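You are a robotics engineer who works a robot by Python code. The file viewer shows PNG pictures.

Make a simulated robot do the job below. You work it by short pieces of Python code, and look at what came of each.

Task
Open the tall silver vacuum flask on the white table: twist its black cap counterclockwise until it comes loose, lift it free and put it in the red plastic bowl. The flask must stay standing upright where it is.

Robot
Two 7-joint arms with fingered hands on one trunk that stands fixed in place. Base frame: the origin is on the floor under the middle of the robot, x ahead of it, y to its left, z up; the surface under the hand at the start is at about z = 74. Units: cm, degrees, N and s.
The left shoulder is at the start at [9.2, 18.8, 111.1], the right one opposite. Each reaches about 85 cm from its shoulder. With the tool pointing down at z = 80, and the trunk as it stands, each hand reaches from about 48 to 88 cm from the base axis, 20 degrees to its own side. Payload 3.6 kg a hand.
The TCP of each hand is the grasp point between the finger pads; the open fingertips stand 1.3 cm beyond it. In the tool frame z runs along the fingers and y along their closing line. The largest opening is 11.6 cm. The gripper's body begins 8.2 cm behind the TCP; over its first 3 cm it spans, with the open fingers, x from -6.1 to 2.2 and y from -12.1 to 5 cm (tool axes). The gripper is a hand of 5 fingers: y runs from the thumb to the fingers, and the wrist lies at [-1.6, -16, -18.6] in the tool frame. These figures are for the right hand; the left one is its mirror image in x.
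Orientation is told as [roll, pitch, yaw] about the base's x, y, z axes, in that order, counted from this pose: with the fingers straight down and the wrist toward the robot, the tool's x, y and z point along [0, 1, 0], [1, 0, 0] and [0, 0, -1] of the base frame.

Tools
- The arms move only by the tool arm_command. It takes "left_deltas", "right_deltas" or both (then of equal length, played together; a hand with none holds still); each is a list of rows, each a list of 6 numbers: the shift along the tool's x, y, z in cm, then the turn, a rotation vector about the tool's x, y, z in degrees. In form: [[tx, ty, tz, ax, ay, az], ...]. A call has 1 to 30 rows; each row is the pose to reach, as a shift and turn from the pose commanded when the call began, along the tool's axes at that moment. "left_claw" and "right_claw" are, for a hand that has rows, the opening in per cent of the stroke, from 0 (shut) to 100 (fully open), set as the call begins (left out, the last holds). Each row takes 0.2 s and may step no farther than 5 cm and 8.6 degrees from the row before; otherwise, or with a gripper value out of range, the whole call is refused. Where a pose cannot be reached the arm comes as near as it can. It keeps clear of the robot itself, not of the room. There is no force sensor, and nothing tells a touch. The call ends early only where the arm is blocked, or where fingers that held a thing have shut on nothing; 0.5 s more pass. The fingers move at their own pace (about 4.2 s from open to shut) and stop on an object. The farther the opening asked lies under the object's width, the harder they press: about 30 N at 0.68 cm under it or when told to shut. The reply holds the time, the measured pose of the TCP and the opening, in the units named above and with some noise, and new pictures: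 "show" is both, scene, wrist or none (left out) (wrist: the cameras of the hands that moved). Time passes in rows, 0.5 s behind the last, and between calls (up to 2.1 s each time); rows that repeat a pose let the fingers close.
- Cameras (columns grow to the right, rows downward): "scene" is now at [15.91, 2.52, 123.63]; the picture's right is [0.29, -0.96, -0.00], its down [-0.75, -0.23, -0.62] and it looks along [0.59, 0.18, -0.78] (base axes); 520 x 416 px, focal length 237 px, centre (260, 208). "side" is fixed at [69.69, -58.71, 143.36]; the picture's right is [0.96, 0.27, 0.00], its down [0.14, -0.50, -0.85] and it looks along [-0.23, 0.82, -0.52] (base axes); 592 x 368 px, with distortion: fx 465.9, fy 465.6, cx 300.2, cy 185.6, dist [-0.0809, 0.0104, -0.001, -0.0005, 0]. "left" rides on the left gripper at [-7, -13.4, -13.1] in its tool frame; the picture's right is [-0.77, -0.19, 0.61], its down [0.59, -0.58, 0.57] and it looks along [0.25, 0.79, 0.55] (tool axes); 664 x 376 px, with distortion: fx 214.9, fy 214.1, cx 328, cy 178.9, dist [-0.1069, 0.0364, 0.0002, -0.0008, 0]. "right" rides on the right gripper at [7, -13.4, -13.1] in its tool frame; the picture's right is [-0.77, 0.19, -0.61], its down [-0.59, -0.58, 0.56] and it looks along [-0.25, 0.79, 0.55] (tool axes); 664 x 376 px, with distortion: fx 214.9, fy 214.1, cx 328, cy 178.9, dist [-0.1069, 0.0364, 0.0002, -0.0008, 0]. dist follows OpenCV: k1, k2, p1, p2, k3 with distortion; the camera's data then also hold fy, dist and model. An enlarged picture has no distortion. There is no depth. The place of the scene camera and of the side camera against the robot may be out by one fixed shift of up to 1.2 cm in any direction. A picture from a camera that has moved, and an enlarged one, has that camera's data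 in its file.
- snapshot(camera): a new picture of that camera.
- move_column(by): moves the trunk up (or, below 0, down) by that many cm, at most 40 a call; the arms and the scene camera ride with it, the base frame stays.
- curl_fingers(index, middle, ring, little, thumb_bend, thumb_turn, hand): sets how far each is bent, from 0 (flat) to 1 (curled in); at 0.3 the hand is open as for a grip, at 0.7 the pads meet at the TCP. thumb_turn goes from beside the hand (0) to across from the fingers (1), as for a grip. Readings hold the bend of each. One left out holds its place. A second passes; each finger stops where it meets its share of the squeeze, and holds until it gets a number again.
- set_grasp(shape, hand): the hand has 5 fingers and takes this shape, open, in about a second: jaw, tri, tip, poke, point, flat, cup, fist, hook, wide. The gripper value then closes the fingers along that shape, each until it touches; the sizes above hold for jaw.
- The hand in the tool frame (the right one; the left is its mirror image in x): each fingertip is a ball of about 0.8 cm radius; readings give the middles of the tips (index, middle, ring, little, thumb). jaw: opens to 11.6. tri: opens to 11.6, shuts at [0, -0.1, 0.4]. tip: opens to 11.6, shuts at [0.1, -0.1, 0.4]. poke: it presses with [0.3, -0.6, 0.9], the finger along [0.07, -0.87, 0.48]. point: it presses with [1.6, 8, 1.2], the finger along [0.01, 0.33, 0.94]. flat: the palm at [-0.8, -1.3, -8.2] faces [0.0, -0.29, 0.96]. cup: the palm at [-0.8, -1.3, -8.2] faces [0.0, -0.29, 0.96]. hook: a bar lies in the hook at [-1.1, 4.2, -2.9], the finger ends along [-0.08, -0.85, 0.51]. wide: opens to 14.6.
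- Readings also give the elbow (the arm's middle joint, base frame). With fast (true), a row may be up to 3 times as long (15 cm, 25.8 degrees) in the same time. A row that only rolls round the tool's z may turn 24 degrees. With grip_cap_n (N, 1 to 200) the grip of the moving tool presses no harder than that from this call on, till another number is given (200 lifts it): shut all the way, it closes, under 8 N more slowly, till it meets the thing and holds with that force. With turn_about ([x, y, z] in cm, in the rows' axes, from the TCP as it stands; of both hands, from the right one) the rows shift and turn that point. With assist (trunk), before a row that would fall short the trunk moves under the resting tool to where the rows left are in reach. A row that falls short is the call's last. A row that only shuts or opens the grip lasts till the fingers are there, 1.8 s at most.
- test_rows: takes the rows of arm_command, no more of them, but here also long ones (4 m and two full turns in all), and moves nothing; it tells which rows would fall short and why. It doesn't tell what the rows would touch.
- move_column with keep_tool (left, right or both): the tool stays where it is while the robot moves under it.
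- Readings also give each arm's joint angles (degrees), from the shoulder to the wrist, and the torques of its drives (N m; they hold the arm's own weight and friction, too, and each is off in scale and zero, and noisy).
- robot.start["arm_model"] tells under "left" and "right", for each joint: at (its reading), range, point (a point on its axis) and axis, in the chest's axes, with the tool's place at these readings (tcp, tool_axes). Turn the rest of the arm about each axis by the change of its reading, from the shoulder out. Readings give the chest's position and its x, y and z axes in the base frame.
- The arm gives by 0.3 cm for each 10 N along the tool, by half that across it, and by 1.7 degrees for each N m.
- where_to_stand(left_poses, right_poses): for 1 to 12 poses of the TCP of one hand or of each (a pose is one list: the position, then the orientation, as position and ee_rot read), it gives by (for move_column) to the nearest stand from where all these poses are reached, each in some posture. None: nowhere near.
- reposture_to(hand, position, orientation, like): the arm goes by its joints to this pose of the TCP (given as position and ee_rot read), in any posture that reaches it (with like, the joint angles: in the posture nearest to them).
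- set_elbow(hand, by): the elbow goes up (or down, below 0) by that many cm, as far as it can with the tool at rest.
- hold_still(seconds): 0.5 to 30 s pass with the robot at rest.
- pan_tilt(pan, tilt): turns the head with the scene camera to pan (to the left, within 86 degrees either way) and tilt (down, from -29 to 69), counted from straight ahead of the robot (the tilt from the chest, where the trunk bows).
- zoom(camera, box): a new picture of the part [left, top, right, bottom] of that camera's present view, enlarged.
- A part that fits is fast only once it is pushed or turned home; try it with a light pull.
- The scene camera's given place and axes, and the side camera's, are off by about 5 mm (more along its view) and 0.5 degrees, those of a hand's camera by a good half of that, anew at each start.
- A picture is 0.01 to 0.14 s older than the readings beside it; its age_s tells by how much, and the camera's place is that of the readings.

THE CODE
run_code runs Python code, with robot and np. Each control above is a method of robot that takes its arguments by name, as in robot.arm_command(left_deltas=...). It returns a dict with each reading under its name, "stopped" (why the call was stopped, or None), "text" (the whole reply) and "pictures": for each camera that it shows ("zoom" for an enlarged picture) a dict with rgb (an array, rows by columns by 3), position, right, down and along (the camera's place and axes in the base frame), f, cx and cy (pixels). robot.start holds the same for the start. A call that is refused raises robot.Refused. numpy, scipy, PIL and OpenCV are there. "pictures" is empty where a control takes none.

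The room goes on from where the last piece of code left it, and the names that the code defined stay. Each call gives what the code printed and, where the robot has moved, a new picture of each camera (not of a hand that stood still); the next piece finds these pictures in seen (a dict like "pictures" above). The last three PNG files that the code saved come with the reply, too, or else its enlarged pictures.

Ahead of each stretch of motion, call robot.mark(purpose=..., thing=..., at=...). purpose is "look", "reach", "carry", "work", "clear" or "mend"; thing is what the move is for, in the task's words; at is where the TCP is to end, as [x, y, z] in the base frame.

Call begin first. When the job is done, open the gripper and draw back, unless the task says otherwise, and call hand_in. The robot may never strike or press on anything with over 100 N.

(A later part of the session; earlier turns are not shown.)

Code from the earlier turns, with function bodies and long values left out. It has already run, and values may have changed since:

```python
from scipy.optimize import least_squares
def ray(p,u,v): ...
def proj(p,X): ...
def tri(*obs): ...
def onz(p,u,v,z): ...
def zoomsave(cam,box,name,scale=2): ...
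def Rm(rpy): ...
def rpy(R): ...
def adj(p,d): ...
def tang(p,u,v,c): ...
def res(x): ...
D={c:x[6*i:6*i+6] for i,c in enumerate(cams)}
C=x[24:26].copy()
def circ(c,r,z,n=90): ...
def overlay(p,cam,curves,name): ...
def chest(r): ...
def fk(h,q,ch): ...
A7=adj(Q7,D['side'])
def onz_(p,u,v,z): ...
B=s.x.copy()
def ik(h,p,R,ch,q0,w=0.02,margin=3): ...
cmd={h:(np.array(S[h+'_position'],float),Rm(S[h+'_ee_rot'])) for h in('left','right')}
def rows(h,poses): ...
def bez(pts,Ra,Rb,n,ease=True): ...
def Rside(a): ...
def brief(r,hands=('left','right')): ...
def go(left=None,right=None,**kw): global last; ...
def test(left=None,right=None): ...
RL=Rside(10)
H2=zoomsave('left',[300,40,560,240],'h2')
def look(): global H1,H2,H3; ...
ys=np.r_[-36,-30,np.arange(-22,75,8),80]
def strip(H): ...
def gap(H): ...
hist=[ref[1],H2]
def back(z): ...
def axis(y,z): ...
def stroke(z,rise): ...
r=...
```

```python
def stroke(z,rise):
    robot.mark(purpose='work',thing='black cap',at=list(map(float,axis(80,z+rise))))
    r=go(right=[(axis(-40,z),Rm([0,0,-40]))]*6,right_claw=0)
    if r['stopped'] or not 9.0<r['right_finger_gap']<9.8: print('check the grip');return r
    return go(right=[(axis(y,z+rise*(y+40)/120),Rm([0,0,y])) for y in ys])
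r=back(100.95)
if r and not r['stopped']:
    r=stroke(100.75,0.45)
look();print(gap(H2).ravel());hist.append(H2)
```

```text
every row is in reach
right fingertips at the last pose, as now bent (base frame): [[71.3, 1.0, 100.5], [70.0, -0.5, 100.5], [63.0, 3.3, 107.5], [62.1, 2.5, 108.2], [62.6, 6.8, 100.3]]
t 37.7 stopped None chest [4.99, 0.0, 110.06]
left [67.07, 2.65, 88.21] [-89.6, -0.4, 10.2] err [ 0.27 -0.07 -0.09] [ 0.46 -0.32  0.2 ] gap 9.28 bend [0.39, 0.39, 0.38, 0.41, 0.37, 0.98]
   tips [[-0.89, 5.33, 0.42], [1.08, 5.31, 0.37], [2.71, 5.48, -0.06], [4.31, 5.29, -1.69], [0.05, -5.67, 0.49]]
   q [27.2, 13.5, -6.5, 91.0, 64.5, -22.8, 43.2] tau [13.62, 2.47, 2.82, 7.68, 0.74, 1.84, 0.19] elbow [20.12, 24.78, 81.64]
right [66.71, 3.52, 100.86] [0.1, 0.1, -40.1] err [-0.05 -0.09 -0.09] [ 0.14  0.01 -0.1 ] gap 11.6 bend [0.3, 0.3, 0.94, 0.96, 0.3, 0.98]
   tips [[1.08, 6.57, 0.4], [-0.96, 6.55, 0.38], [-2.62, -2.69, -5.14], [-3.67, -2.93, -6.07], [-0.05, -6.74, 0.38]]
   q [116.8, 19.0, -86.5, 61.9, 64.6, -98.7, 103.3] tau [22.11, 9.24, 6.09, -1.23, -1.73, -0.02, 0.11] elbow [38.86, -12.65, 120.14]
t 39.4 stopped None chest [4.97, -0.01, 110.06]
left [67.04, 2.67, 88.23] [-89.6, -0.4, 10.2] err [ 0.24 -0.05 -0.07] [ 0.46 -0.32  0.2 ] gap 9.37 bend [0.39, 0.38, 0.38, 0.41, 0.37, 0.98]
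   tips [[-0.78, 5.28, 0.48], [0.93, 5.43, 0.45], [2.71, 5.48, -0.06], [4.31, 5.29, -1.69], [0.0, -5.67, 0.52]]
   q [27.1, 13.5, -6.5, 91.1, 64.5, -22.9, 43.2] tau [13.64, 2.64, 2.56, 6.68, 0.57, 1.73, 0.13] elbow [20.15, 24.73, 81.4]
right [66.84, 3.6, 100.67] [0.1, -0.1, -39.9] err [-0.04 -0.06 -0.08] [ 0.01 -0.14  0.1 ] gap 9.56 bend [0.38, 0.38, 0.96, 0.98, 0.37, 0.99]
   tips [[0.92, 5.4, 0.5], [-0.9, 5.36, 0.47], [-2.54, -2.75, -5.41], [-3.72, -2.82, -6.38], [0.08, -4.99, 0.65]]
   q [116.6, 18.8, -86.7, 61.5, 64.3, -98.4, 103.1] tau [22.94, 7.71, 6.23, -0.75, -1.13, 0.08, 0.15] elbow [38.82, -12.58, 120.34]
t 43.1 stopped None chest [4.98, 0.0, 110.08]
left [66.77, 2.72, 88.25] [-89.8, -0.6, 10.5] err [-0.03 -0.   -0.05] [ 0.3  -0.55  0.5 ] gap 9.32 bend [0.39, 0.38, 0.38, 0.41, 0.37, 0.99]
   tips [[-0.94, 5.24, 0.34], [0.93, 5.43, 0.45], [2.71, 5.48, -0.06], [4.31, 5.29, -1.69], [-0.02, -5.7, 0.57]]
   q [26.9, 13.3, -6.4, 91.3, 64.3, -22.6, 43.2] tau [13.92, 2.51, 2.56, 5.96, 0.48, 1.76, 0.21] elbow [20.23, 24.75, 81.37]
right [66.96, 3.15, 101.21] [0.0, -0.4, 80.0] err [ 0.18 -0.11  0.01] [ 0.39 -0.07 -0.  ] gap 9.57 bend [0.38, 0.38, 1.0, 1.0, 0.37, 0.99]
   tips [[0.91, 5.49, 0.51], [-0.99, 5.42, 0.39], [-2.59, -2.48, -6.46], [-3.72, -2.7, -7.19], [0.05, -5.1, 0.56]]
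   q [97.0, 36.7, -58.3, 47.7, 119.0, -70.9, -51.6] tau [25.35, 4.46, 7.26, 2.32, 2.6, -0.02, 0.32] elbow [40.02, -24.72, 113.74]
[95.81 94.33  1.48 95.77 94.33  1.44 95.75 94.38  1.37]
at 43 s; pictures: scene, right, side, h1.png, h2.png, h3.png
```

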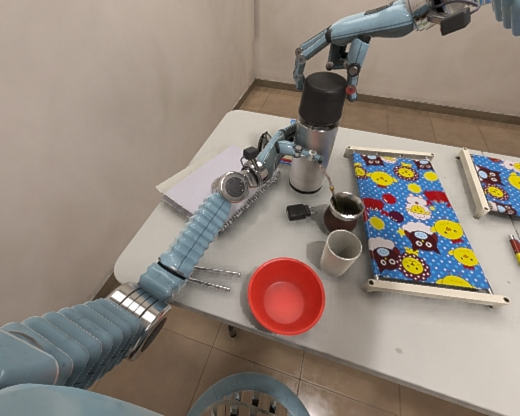

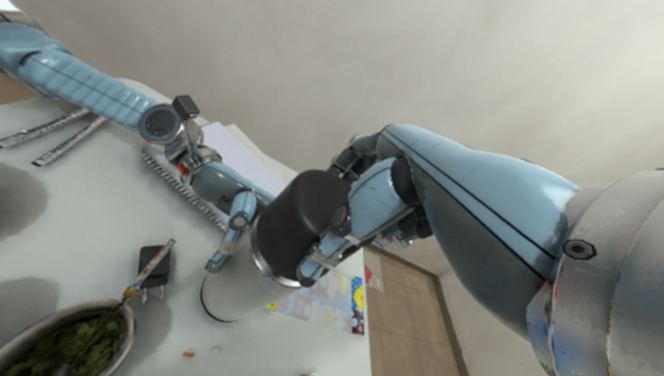

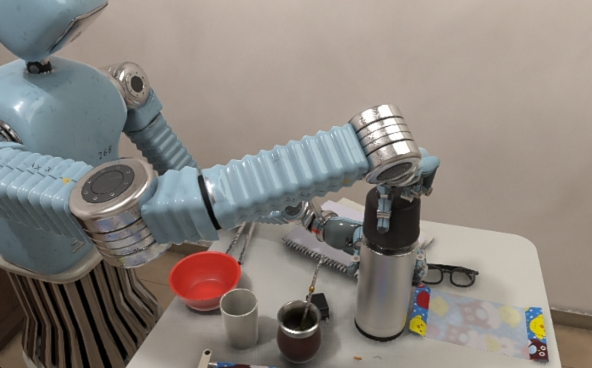

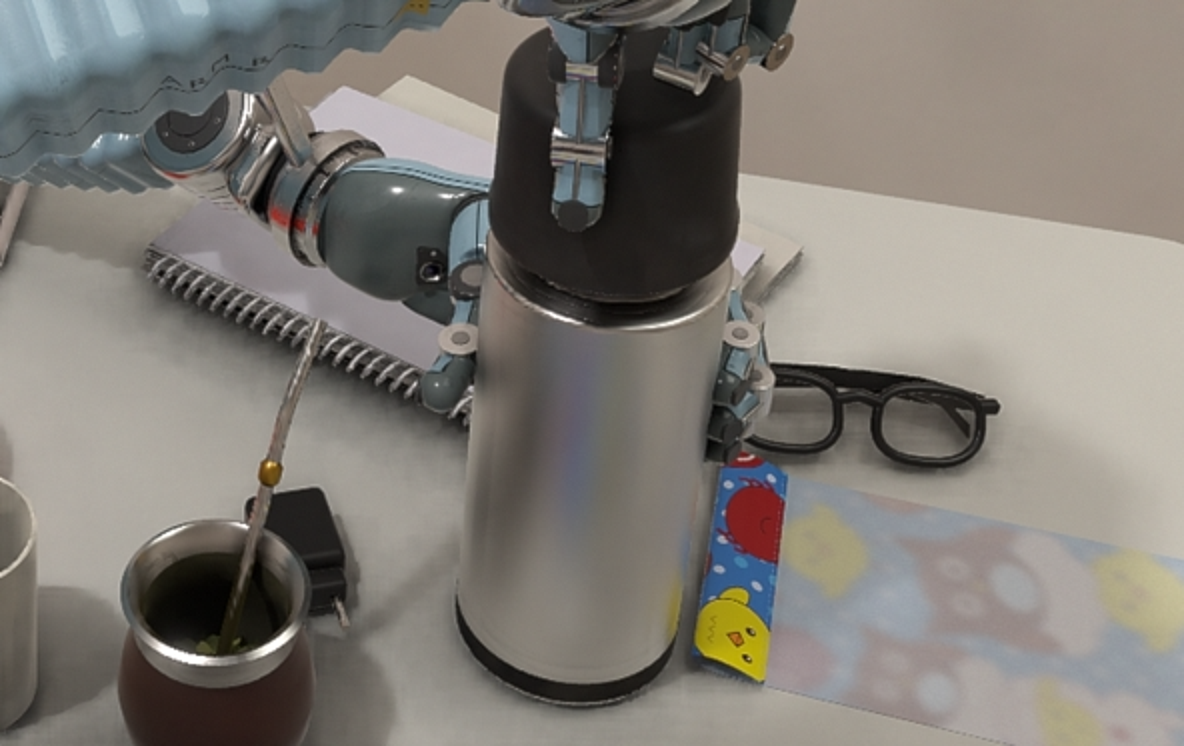

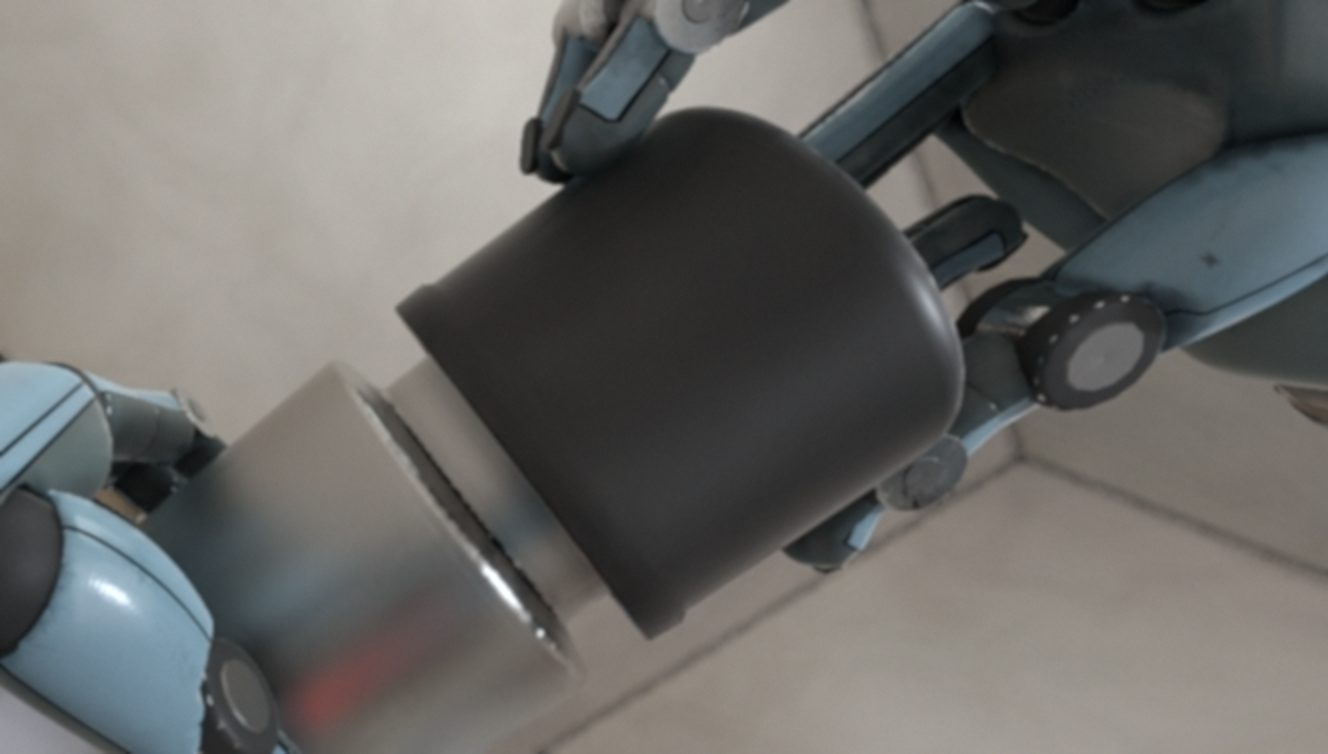

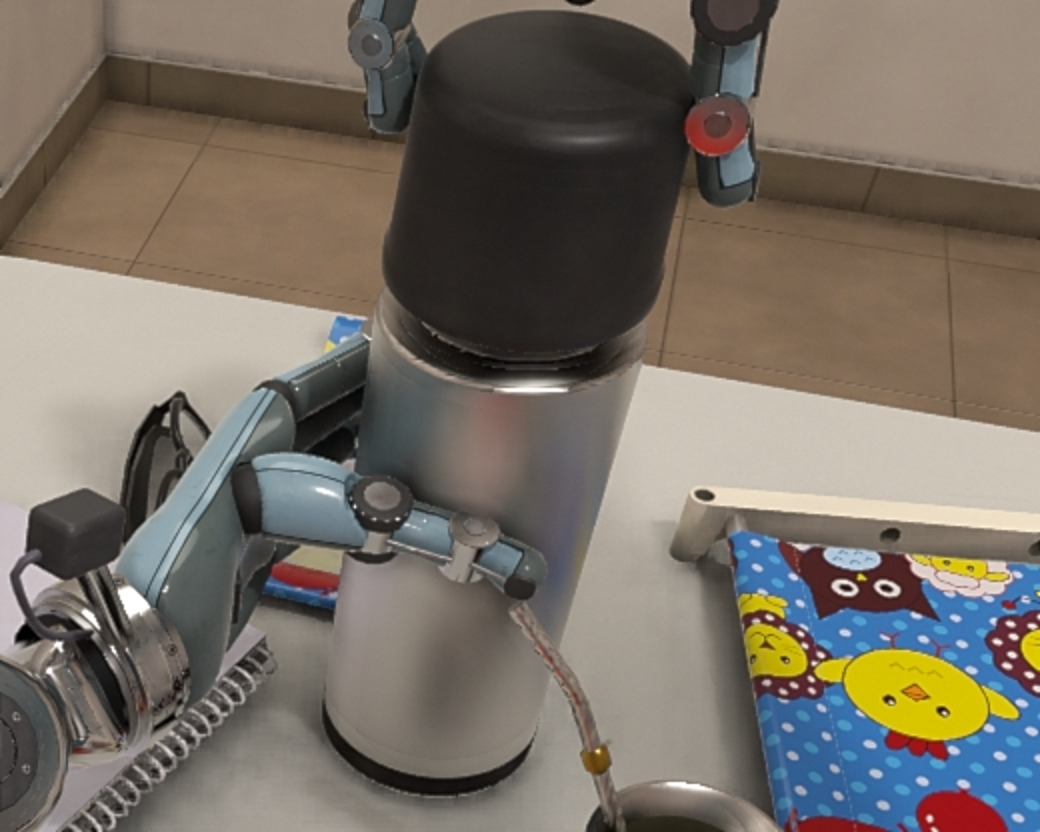

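```python
p0,Ra=cmd['right']
P=[(p0+[0,0,dz],Ra) for dz in(0.4,1,1.8,2.8,4,5.2,6.4,7.4,8)]
if test(right=P):
    robot.mark(purpose='carry',thing='black cap',at=list(map(float,P[-1][0])))
    r=go(right=P)
H1=zoomsave('side',[300,130,470,350],'h1');H2=zoomsave('left',[300,0,620,240],'h2');H3=zoomsave('scene',[260,20,390,200],'h3')
```

```text
every row is in reach
right fingertips at the last pose, as now bent (base frame): [[66.7, 8.9, 108.7], [68.6, 8.5, 108.8], [68.8, 0.4, 115.7], [69.9, 0.0, 116.4], [65.8, -1.7, 108.6]]
t 45.3 stopped None chest [4.91, -0.04, 110.14]
left [66.94, 2.67, 88.2] [-89.6, -0.3, 10.2] err [ 0.14 -0.05 -0.1 ] [ 0.45 -0.23  0.2 ] gap 9.32 bend [0.39, 0.38, 0.38, 0.41, 0.37, 0.99]
   tips [[-0.94, 5.24, 0.34], [0.93, 5.43, 0.45], [2.66, 5.61, -0.11], [4.42, 5.39, -1.69], [-0.01, -5.67, 0.58]]
   q [27.1, 13.4, -6.4, 91.0, 64.3, -22.9, 43.3] tau [12.88, 2.6, 2.95, 6.97, 0.39, 1.53, 0.18] elbow [19.97, 24.7, 81.65]
right [66.83, 3.2, 109.03] [0.2, 0.1, 79.9] err [ 0.05 -0.06 -0.17] [-0.06  0.21 -0.1 ] gap 9.59 bend [0.37, 0.38, 1.0, 1.0, 0.37, 0.99]
   tips [[0.91, 5.49, 0.51], [-0.95, 5.47, 0.54], [-2.59, -2.48, -6.46], [-3.72, -2.7, -7.19], [0.02, -5.29, 0.6]]
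   q [106.8, 33.8, -58.0, 36.0, 120.6, -79.5, -51.7] tau [25.74, 7.48, 6.41, 1.57, 1.5, 0.87, 0.11] elbow [39.74, -21.82, 118.64]
at 45 s; pictures: scene, right, side, h1.png, h2.png, h3.png
```

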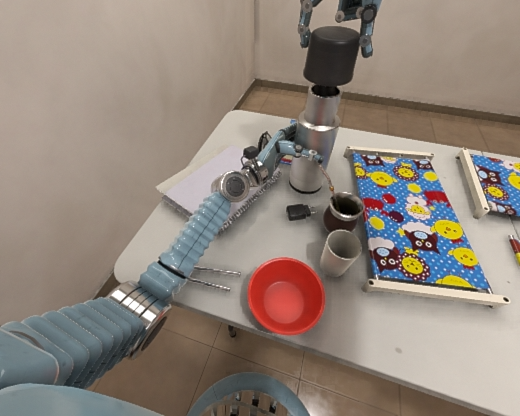

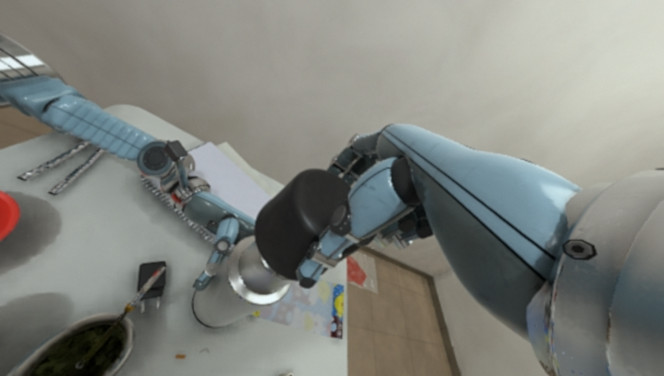

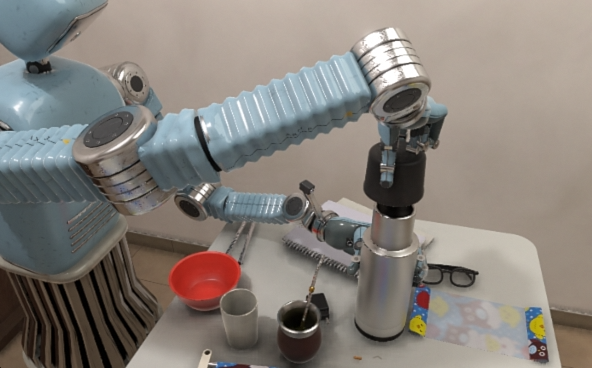

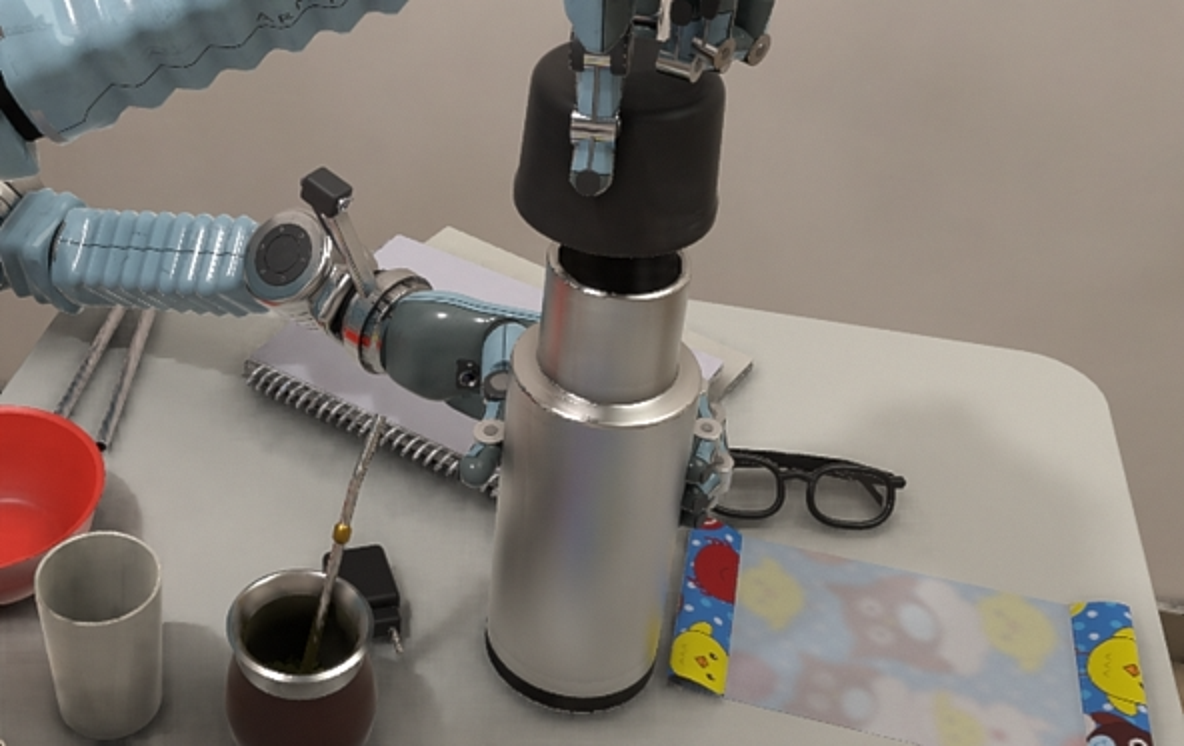

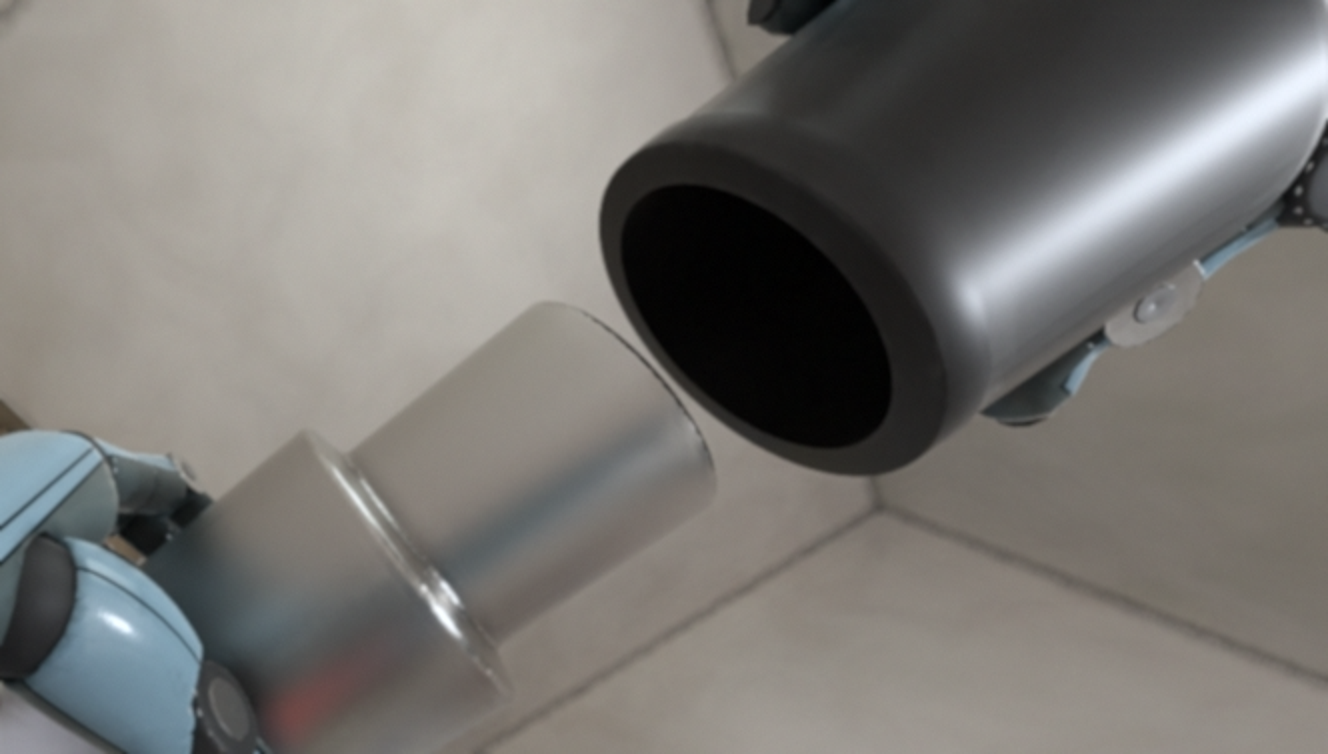

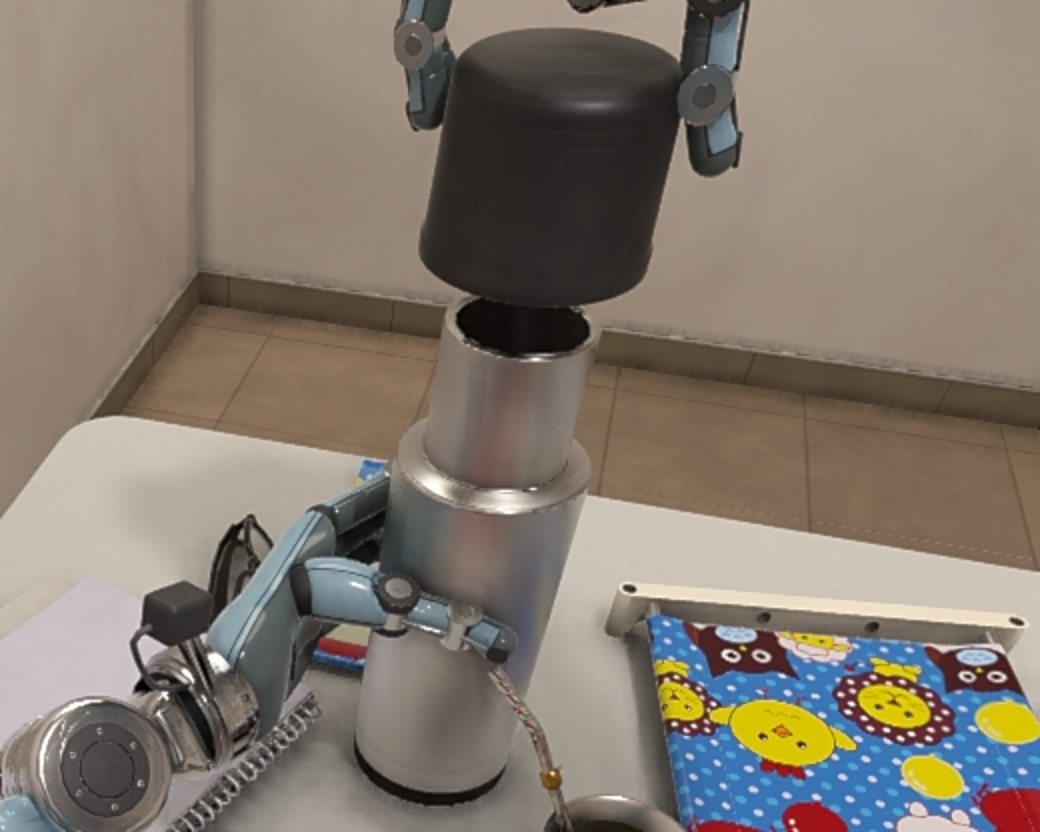

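```python
# bowl's outer profile from its outline
pts=[(320,460),(345,484),(370,505),(400,525),(440,547),(480,557),(520,560),(560,554),(600,540),(752,385)]
for z in(74,74.3,74.6,75,75.5,76,77,78): print(z,round(min(np.linalg.norm(onz_(A7,u,v,z)[:2]-B[:2]) for u,v in pts),2),end=' | ')
print()
p0,Ra=cmd['right'];RB=Rm([0,0,100]);pb=np.array([B[0],B[1]-0.3,87.5])
P=bez([p0,p0+[-14,-1,1.5],pb+[0,0,16],pb],Ra,RB,16)
if test(right=P+[(pb-[0,0,d],RB) for d in(3,6,7.5)]):
    robot.mark(purpose='carry',thing='black cap to the red plastic bowl',at=[float(pb[0]),float(pb[1]),80.3])
    r=go(right=P)
    H1=zoomsave('side',[135,190,305,335],'h1');H2=zoomsave('right',[160,130,440,376],'h2');H3=zoomsave('scene',[215,215,370,365],'h3')
```

```text
74 4.24 | 74.3 4.53 | 74.6 4.81 | 75 5.11 | 75.5 5.4 | 76 5.68 | 77 6.16 | 78 6.58 | 
every row is in reach
right fingertips at the last pose, as now bent (base frame): [[30.3, 6.7, 79.5], [32.2, 7.0, 79.5], [35.2, -0.6, 86.5], [36.4, -0.6, 87.2], [33.1, -3.8, 79.4]]
t 49.0 stopped None chest [4.97, -0.06, 110.19]
left [66.94, 2.66, 88.21] [-89.8, -0.5, 10.1] err [ 0.14 -0.06 -0.09] [ 0.28 -0.46  0.1 ] gap 9.35 bend [0.39, 0.39, 0.38, 0.41, 0.37, 0.99]
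   tips [[-0.87, 5.32, 0.46], [0.93, 5.27, 0.42], [2.84, 5.52, -0.09], [4.48, 5.39, -1.61], [0.06, -5.29, 0.64]]
   q [27.1, 13.6, -6.7, 90.7, 65.0, -22.5, 42.8] tau [13.27, 2.49, 2.72, 6.53, 0.56, 1.66, 0.12] elbow [20.13, 24.7, 81.75]
right [32.0, 1.37, 87.57] [0.2, 0.0, 100.2] err [-0.29 -0.03  0.07] [-0.04  0.2   0.2 ] gap 9.59 bend [0.37, 0.38, 1.0, 1.0, 0.37, 0.99]
   tips [[0.91, 5.49, 0.51], [-0.93, 5.44, 0.58], [-2.59, -2.48, -6.46], [-3.72, -2.7, -7.19], [0.02, -5.29, 0.6]]
   q [71.3, 68.1, -66.1, 135.5, 100.9, -41.5, -26.9] tau [13.98, 6.58, 8.02, 1.48, 0.61, 1.31, 0.12] elbow [29.96, -42.15, 108.5]
at 49 s; pictures: scene, right, side, h1.png, h2.png, h3.png
```

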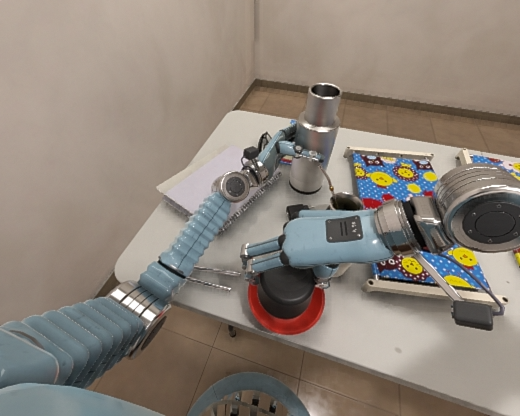

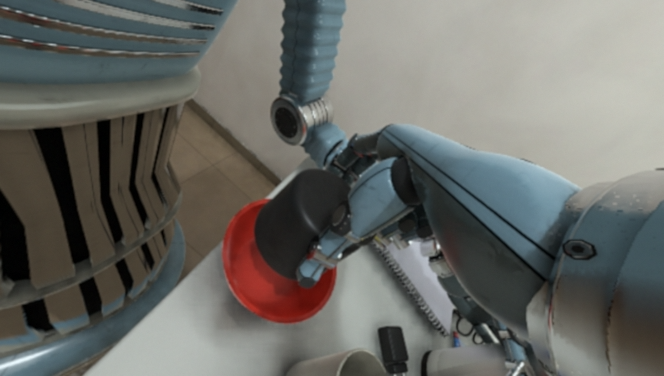

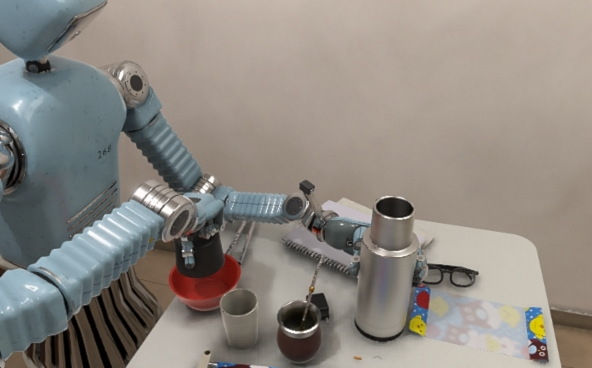

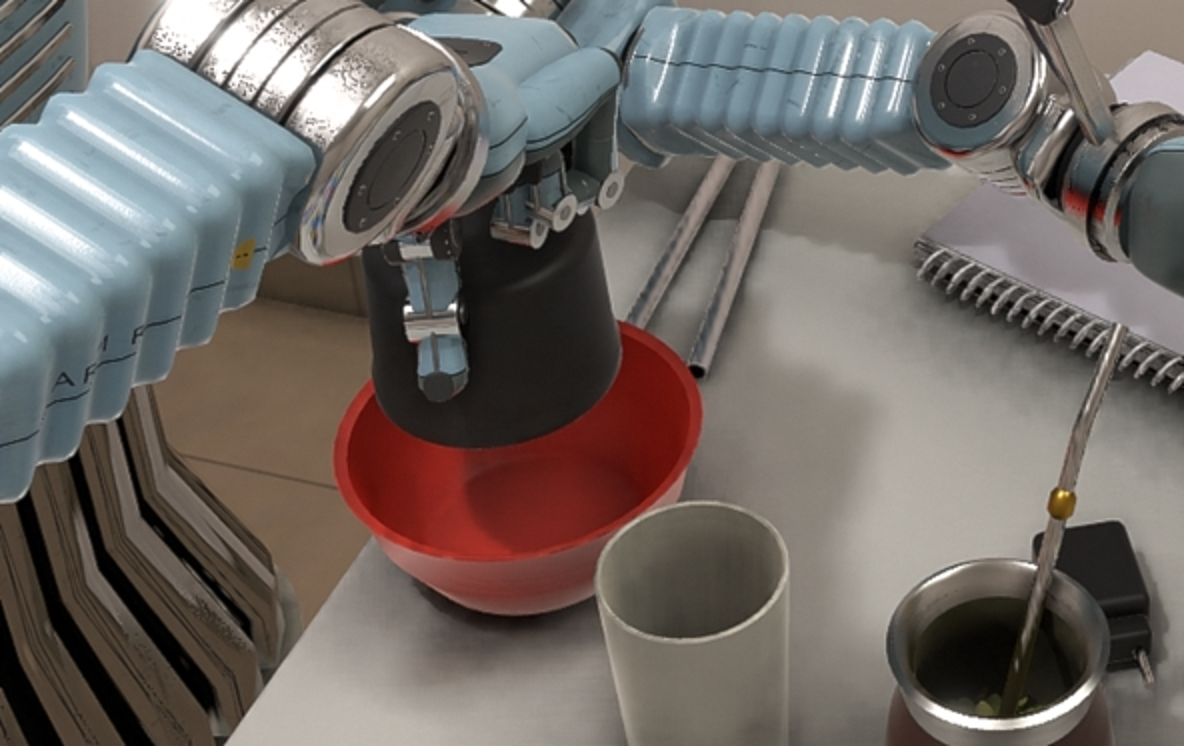

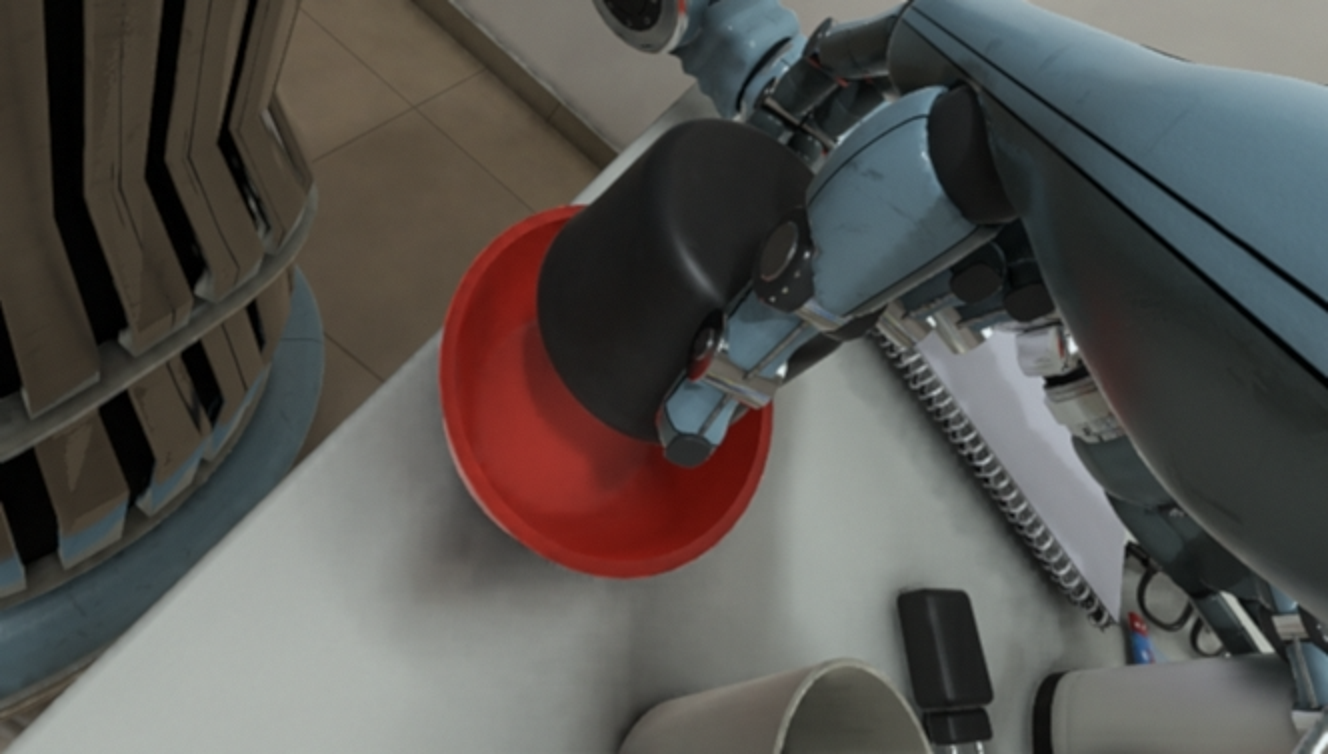

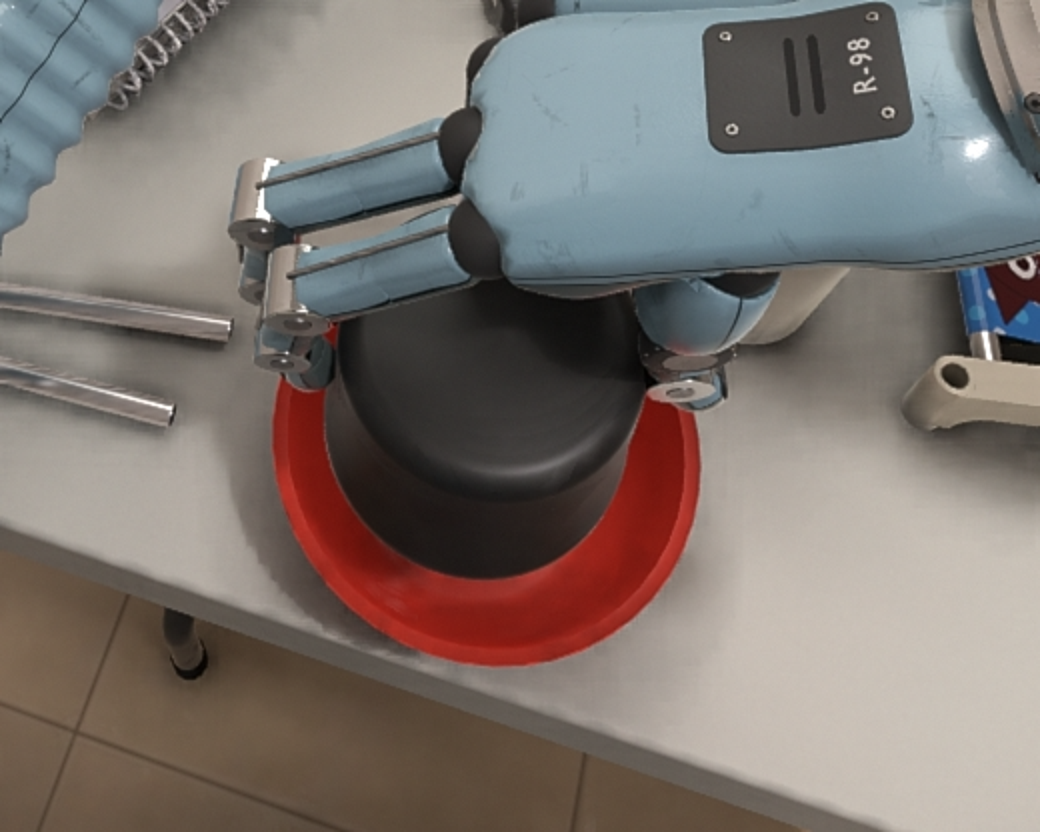

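```python
a1=adj(H1,D['side']);a3=adj(H3,D['scene'])
def fitc(pts,x0):
    s=least_squares(lambda y:[np.linalg.norm(onz_(p,u,v,y[2])[:2]-y[:2])-y[3] for p,u,v in pts],x0);return s.x,s.fun
capb=[(a1,380,405),(a1,410,433),(a1,470,447),(a1,540,436),(a1,600,400),(a1,620,365),(a3,331,460),(a3,365,522),(a3,420,564),(a3,490,578),(a3,560,560),(a3,610,505),(a3,626,460)]
bw=[(a1,349,455),(a1,400,536),(a1,490,555),(a1,600,531),(a1,688,415),(a1,660,352),(a3,288,430),(a3,335,567),(a3,500,647),(a3,640,577),(a3,686,460)]
cb=fitc(capb,[32,1.5,82,4.7]);bb=fitc(bw,B);print(cb,bb)
```

```text
(array([31.56,  2.13, 82.46,  4.71]), array([ 0.  , -0.  , -0.01, -0.  ,  0.03, -0.01, -0.  , -0.01,  0.01, -0.01,  0.03, -0.02,  0.  ])) (array([32.36,  1.73, 79.47,  6.57]), array([ 0.02,  0.06,  0.01,  0.04, -0.14,  0.1 , -0.01,  0.01, -0.01, -0.14,  0.05]))
at 49 s; pictures: none, as the robot has not moved
```

```python
p0,Ra=cmd['right'];sh=np.r_[bb[0][:2]-cb[0][:2],0]*np.array([0.85,1,0])
P=[(p0+sh*s-[0,0,d],Ra) for s,d in((.4,.8),(.8,2.1),(1,3.6),(1,5),(1,6.1),(1,6.9),(1,7.35))]
if test(right=P):
    robot.mark(purpose='carry',thing='black cap to the red plastic bowl',at=list(map(float,P[-1][0])))
    r=go(right=P)
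    H1=zoomsave('side',[150,225,270,325],'h1');H2=zoomsave('right',[200,130,420,330],'h2');H3=zoomsave('scene',[225,235,350,350],'h3')
```

```text
every row is in reach
right fingertips at the last pose, as now bent (base frame): [[31.0, 6.3, 79.7], [32.7, 6.6, 79.7], [35.8, -1.0, 86.7], [37.0, -1.0, 87.4], [33.8, -4.2, 79.6]]
t 50.8 stopped None chest [4.88, -0.12, 110.2]
left [66.92, 2.65, 88.21] [-89.8, -0.5, 10.1] err [ 0.12 -0.07 -0.09] [ 0.28 -0.46  0.1 ] gap 9.35 bend [0.39, 0.39, 0.38, 0.41, 0.37, 0.99]
   tips [[-0.87, 5.32, 0.46], [0.93, 5.27, 0.42], [2.84, 5.52, -0.09], [4.48, 5.39, -1.61], [-0.01, -5.36, 0.69]]
   q [27.2, 13.6, -6.7, 90.7, 64.9, -22.6, 42.9] tau [13.32, 2.28, 2.87, 7.28, 0.46, 1.47, 0.21] elbow [20.23, 24.53, 81.55]
right [32.7, 0.89, 80.58] [-0.1, 0.5, 100.0] err [-0.27 -0.12  0.43] [-0.48 -0.19  0.  ] gap 9.55 bend [0.37, 0.38, 1.0, 1.0, 0.37, 0.99]
   tips [[0.91, 5.49, 0.51], [-0.93, 5.44, 0.58], [-2.59, -2.48, -6.46], [-3.72, -2.7, -7.19], [-0.07, -5.38, 0.49]]
   q [64.8, 64.7, -72.0, 130.0, 94.3, -37.9, -33.3] tau [11.15, 7.26, 4.61, 1.6, -0.11, 0.29, 0.02] elbow [29.35, -41.98, 104.65]
at 51 s; pictures: scene, right, side, h1.png, h2.png, h3.png
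```

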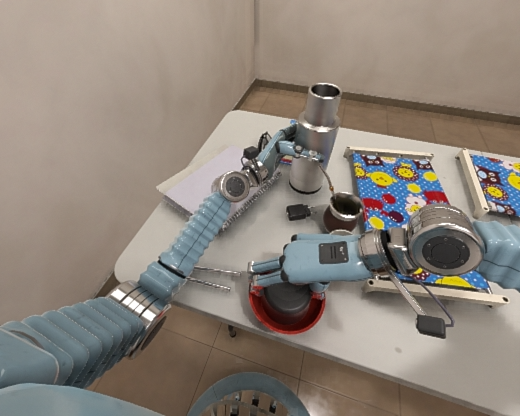

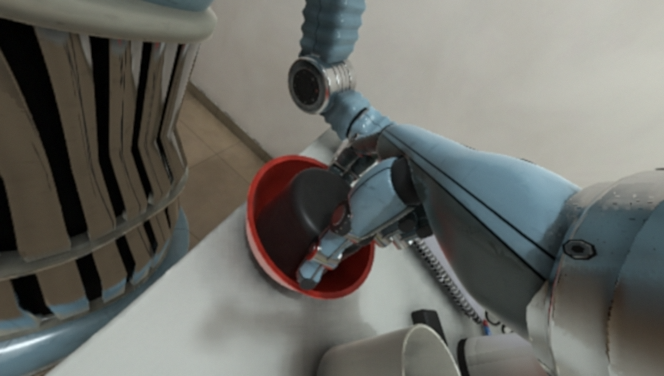

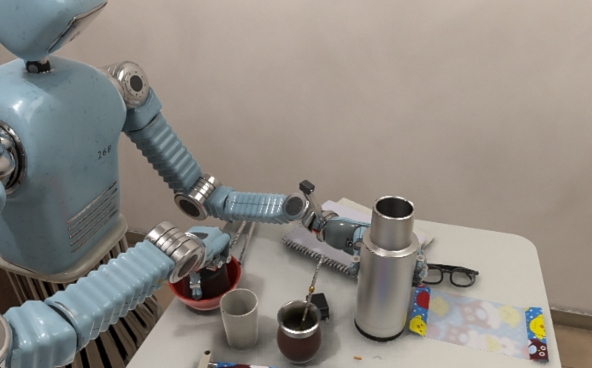

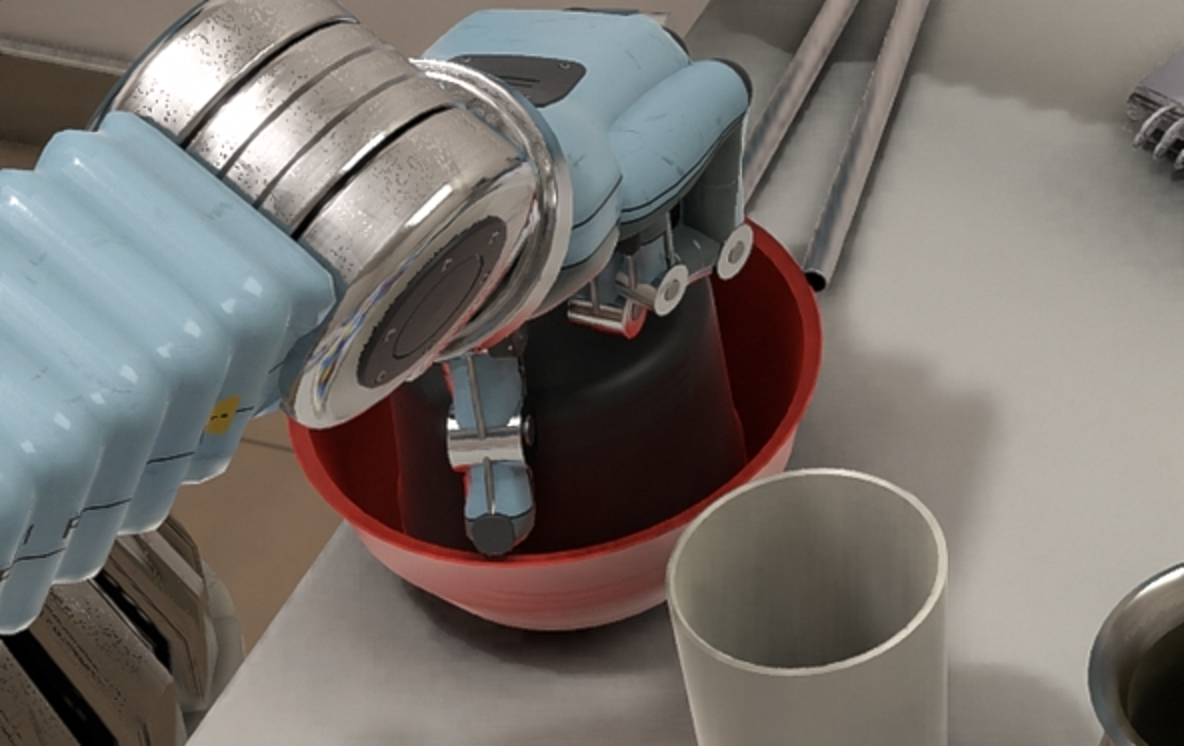

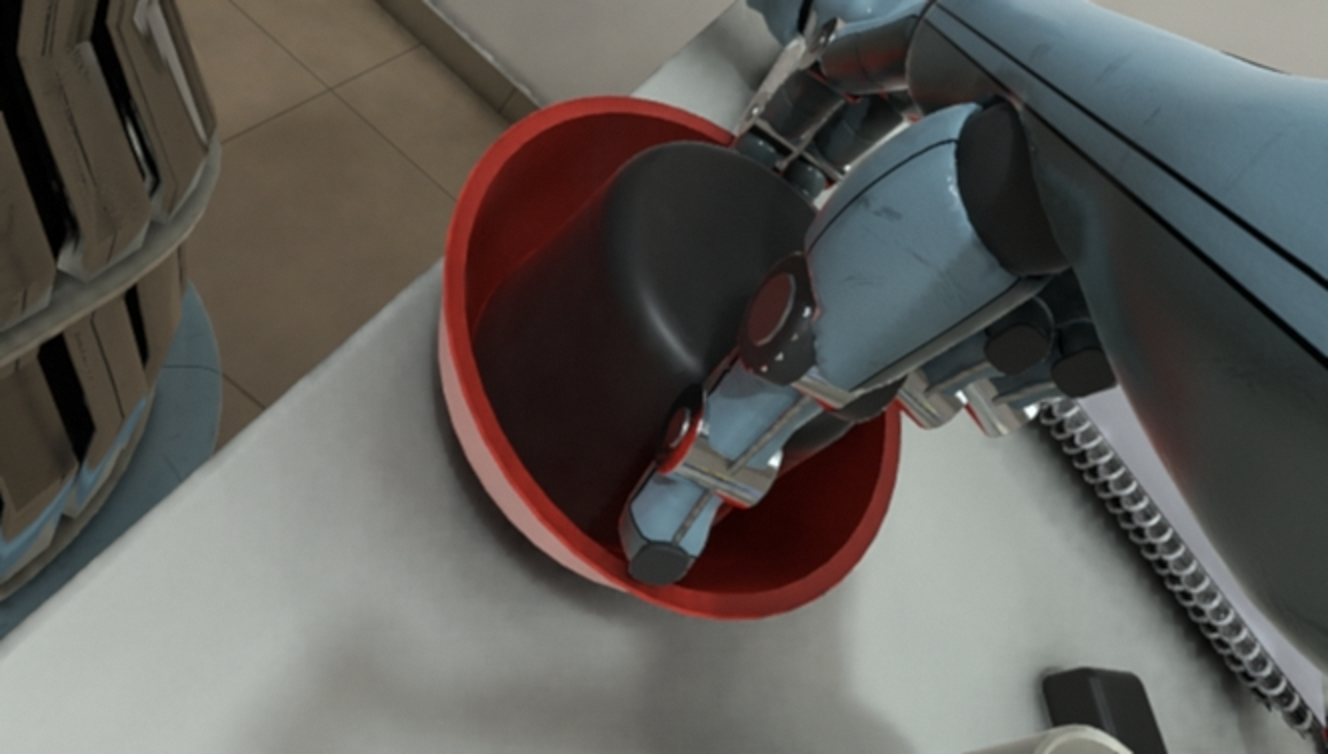

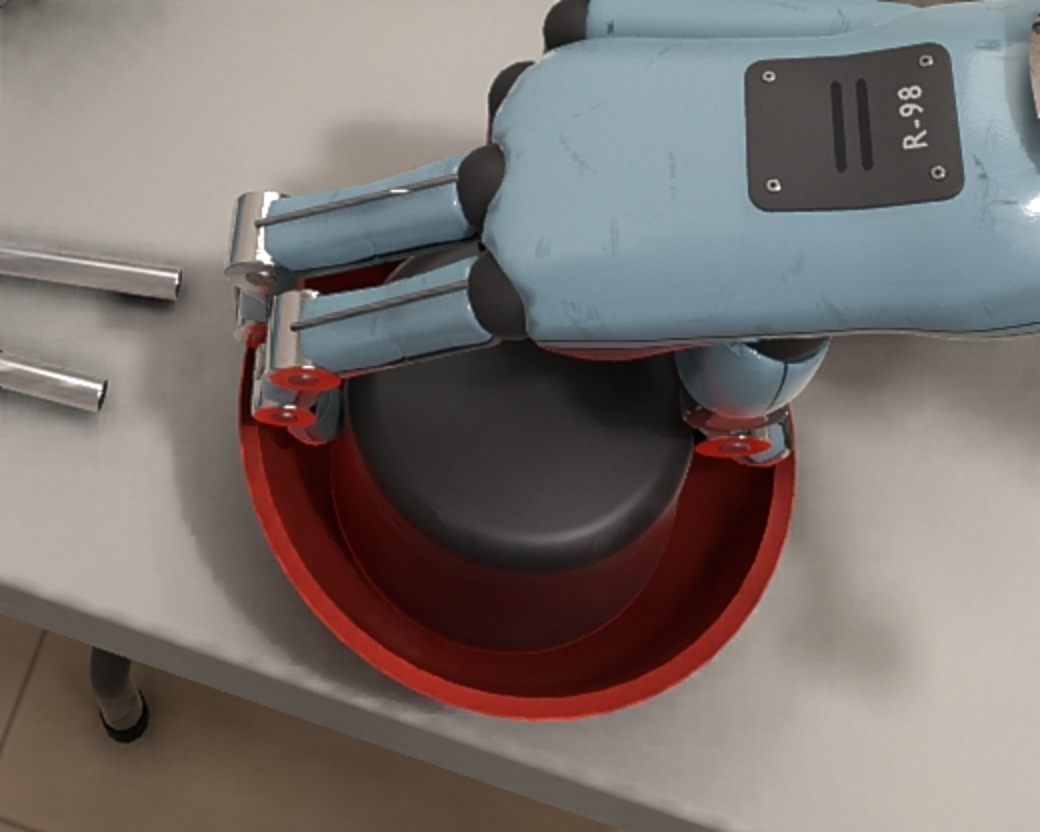

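```python
pr,Ra=cmd['right'];pl,_=cmd['left']
pr1=pr+[-0.15,0.05,0.5]
PR=[(pr1,Ra)]*4+[(pr1+[0,0,0.5],Ra)]+bez([pr1+[0,0,0.5],pr1+[0,0,7],pr1+[0,0,13],pr1+[4,-8,19]],Ra,Ra,9)
zl=RL[:,2]
PL=[(pl,RL)]*5+bez([pl,pl-6*zl,pl-12*zl,pl-16*zl+[0,0,8]],RL,RL,9)
if test(PL,PR):
    robot.mark(purpose='clear',thing='black cap and silver vacuum flask',at=list(map(float,PR[-1][0])))
    r=go(PL,PR,left_claw=100,right_claw=89)
    H1=zoomsave('side',[150,170,450,368],'h1');H2=zoomsave('scene',[270,70,370,200],'h2');H3=zoomsave('scene',[225,235,350,350],'h3')
    cv2=[circ(C,4.75,74),circ(C,4.75,94.1),circ(B[:2],B[3],B[2])]
    overlay(H1,'side',cv2,'h1');overlay(H2,'scene',cv2,'h2');overlay(H3,'scene',cv2,'h3')
```

```text
every row is in reach
left fingertips at the last pose, as now bent (base frame): [[69.3, 19.0, 97.1], [69.3, 19.0, 95.3], [69.4, 19.5, 93.5], [69.0, 21.0, 91.9], [58.8, 16.8, 96.3]]
right fingertips at the last pose, as now bent (base frame): [[34.8, -1.7, 99.2], [36.6, -1.3, 99.2], [39.7, -8.9, 106.2], [40.9, -8.9, 106.9], [37.7, -12.2, 99.2]]
t 54.1 stopped None chest [5.08, 0.05, 110.14]
left [63.84, 18.42, 96.22] [-89.8, 0.1, 10.3] err [-0.18 -0.06 -0.08] [0.18 0.13 0.3 ] gap 11.46 bend [0.3, 0.3, 0.3, 0.32, 0.16, 0.98]
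   tips [[-0.73, 6.61, 0.47], [0.94, 6.62, 0.41], [2.81, 6.55, -0.08], [4.34, 6.36, -1.83], [0.02, -6.5, 0.5]]
   q [21.7, 34.6, 5.7, 101.3, 82.9, -33.0, 47.8] tau [11.73, 7.32, 4.54, 5.16, 0.51, 1.46, -0.2] elbow [17.44, 36.32, 85.29]
right [36.72, -6.92, 99.71] [0.1, 0.0, 100.1] err [-0.1   0.02  0.06] [-0.02  0.1   0.1 ] gap 10.4 bend [0.34, 0.35, 0.95, 0.96, 0.34, 0.98]
   tips [[0.94, 5.83, 0.49], [-0.81, 5.93, 0.36], [-2.64, -2.66, -5.09], [-3.67, -2.9, -5.97], [-0.01, -6.06, 0.37]]
   q [75.4, 83.8, -49.3, 125.0, 135.2, -59.9, -47.2] tau [13.36, 7.06, 7.7, -0.59, 1.08, 0.94, 0.17] elbow [24.37, -45.92, 114.89]
Traceback (most recent call last):
  File "code23", line 12, in <module>
    overlay(H1,'side',cv2,'h1');overlay(H2,'scene',cv2,'h2');overlay(H3,'scene',cv2,'h3')
    ~~~~~~~^^^^^^^^^^^^^^^^^^^^
  File "code4", line 62, in overlay
    for u,v in proj(q,X): cv2.circle(im,(int(round(u)),int(round(v))),1,(0,255,0),-1)
                          ^^^^^^^^^^
AttributeError: 'list' object has no attribute 'circle'
at 54 s; pictures: scene, right, left, side, h1.png, h2.png, h3.png
```

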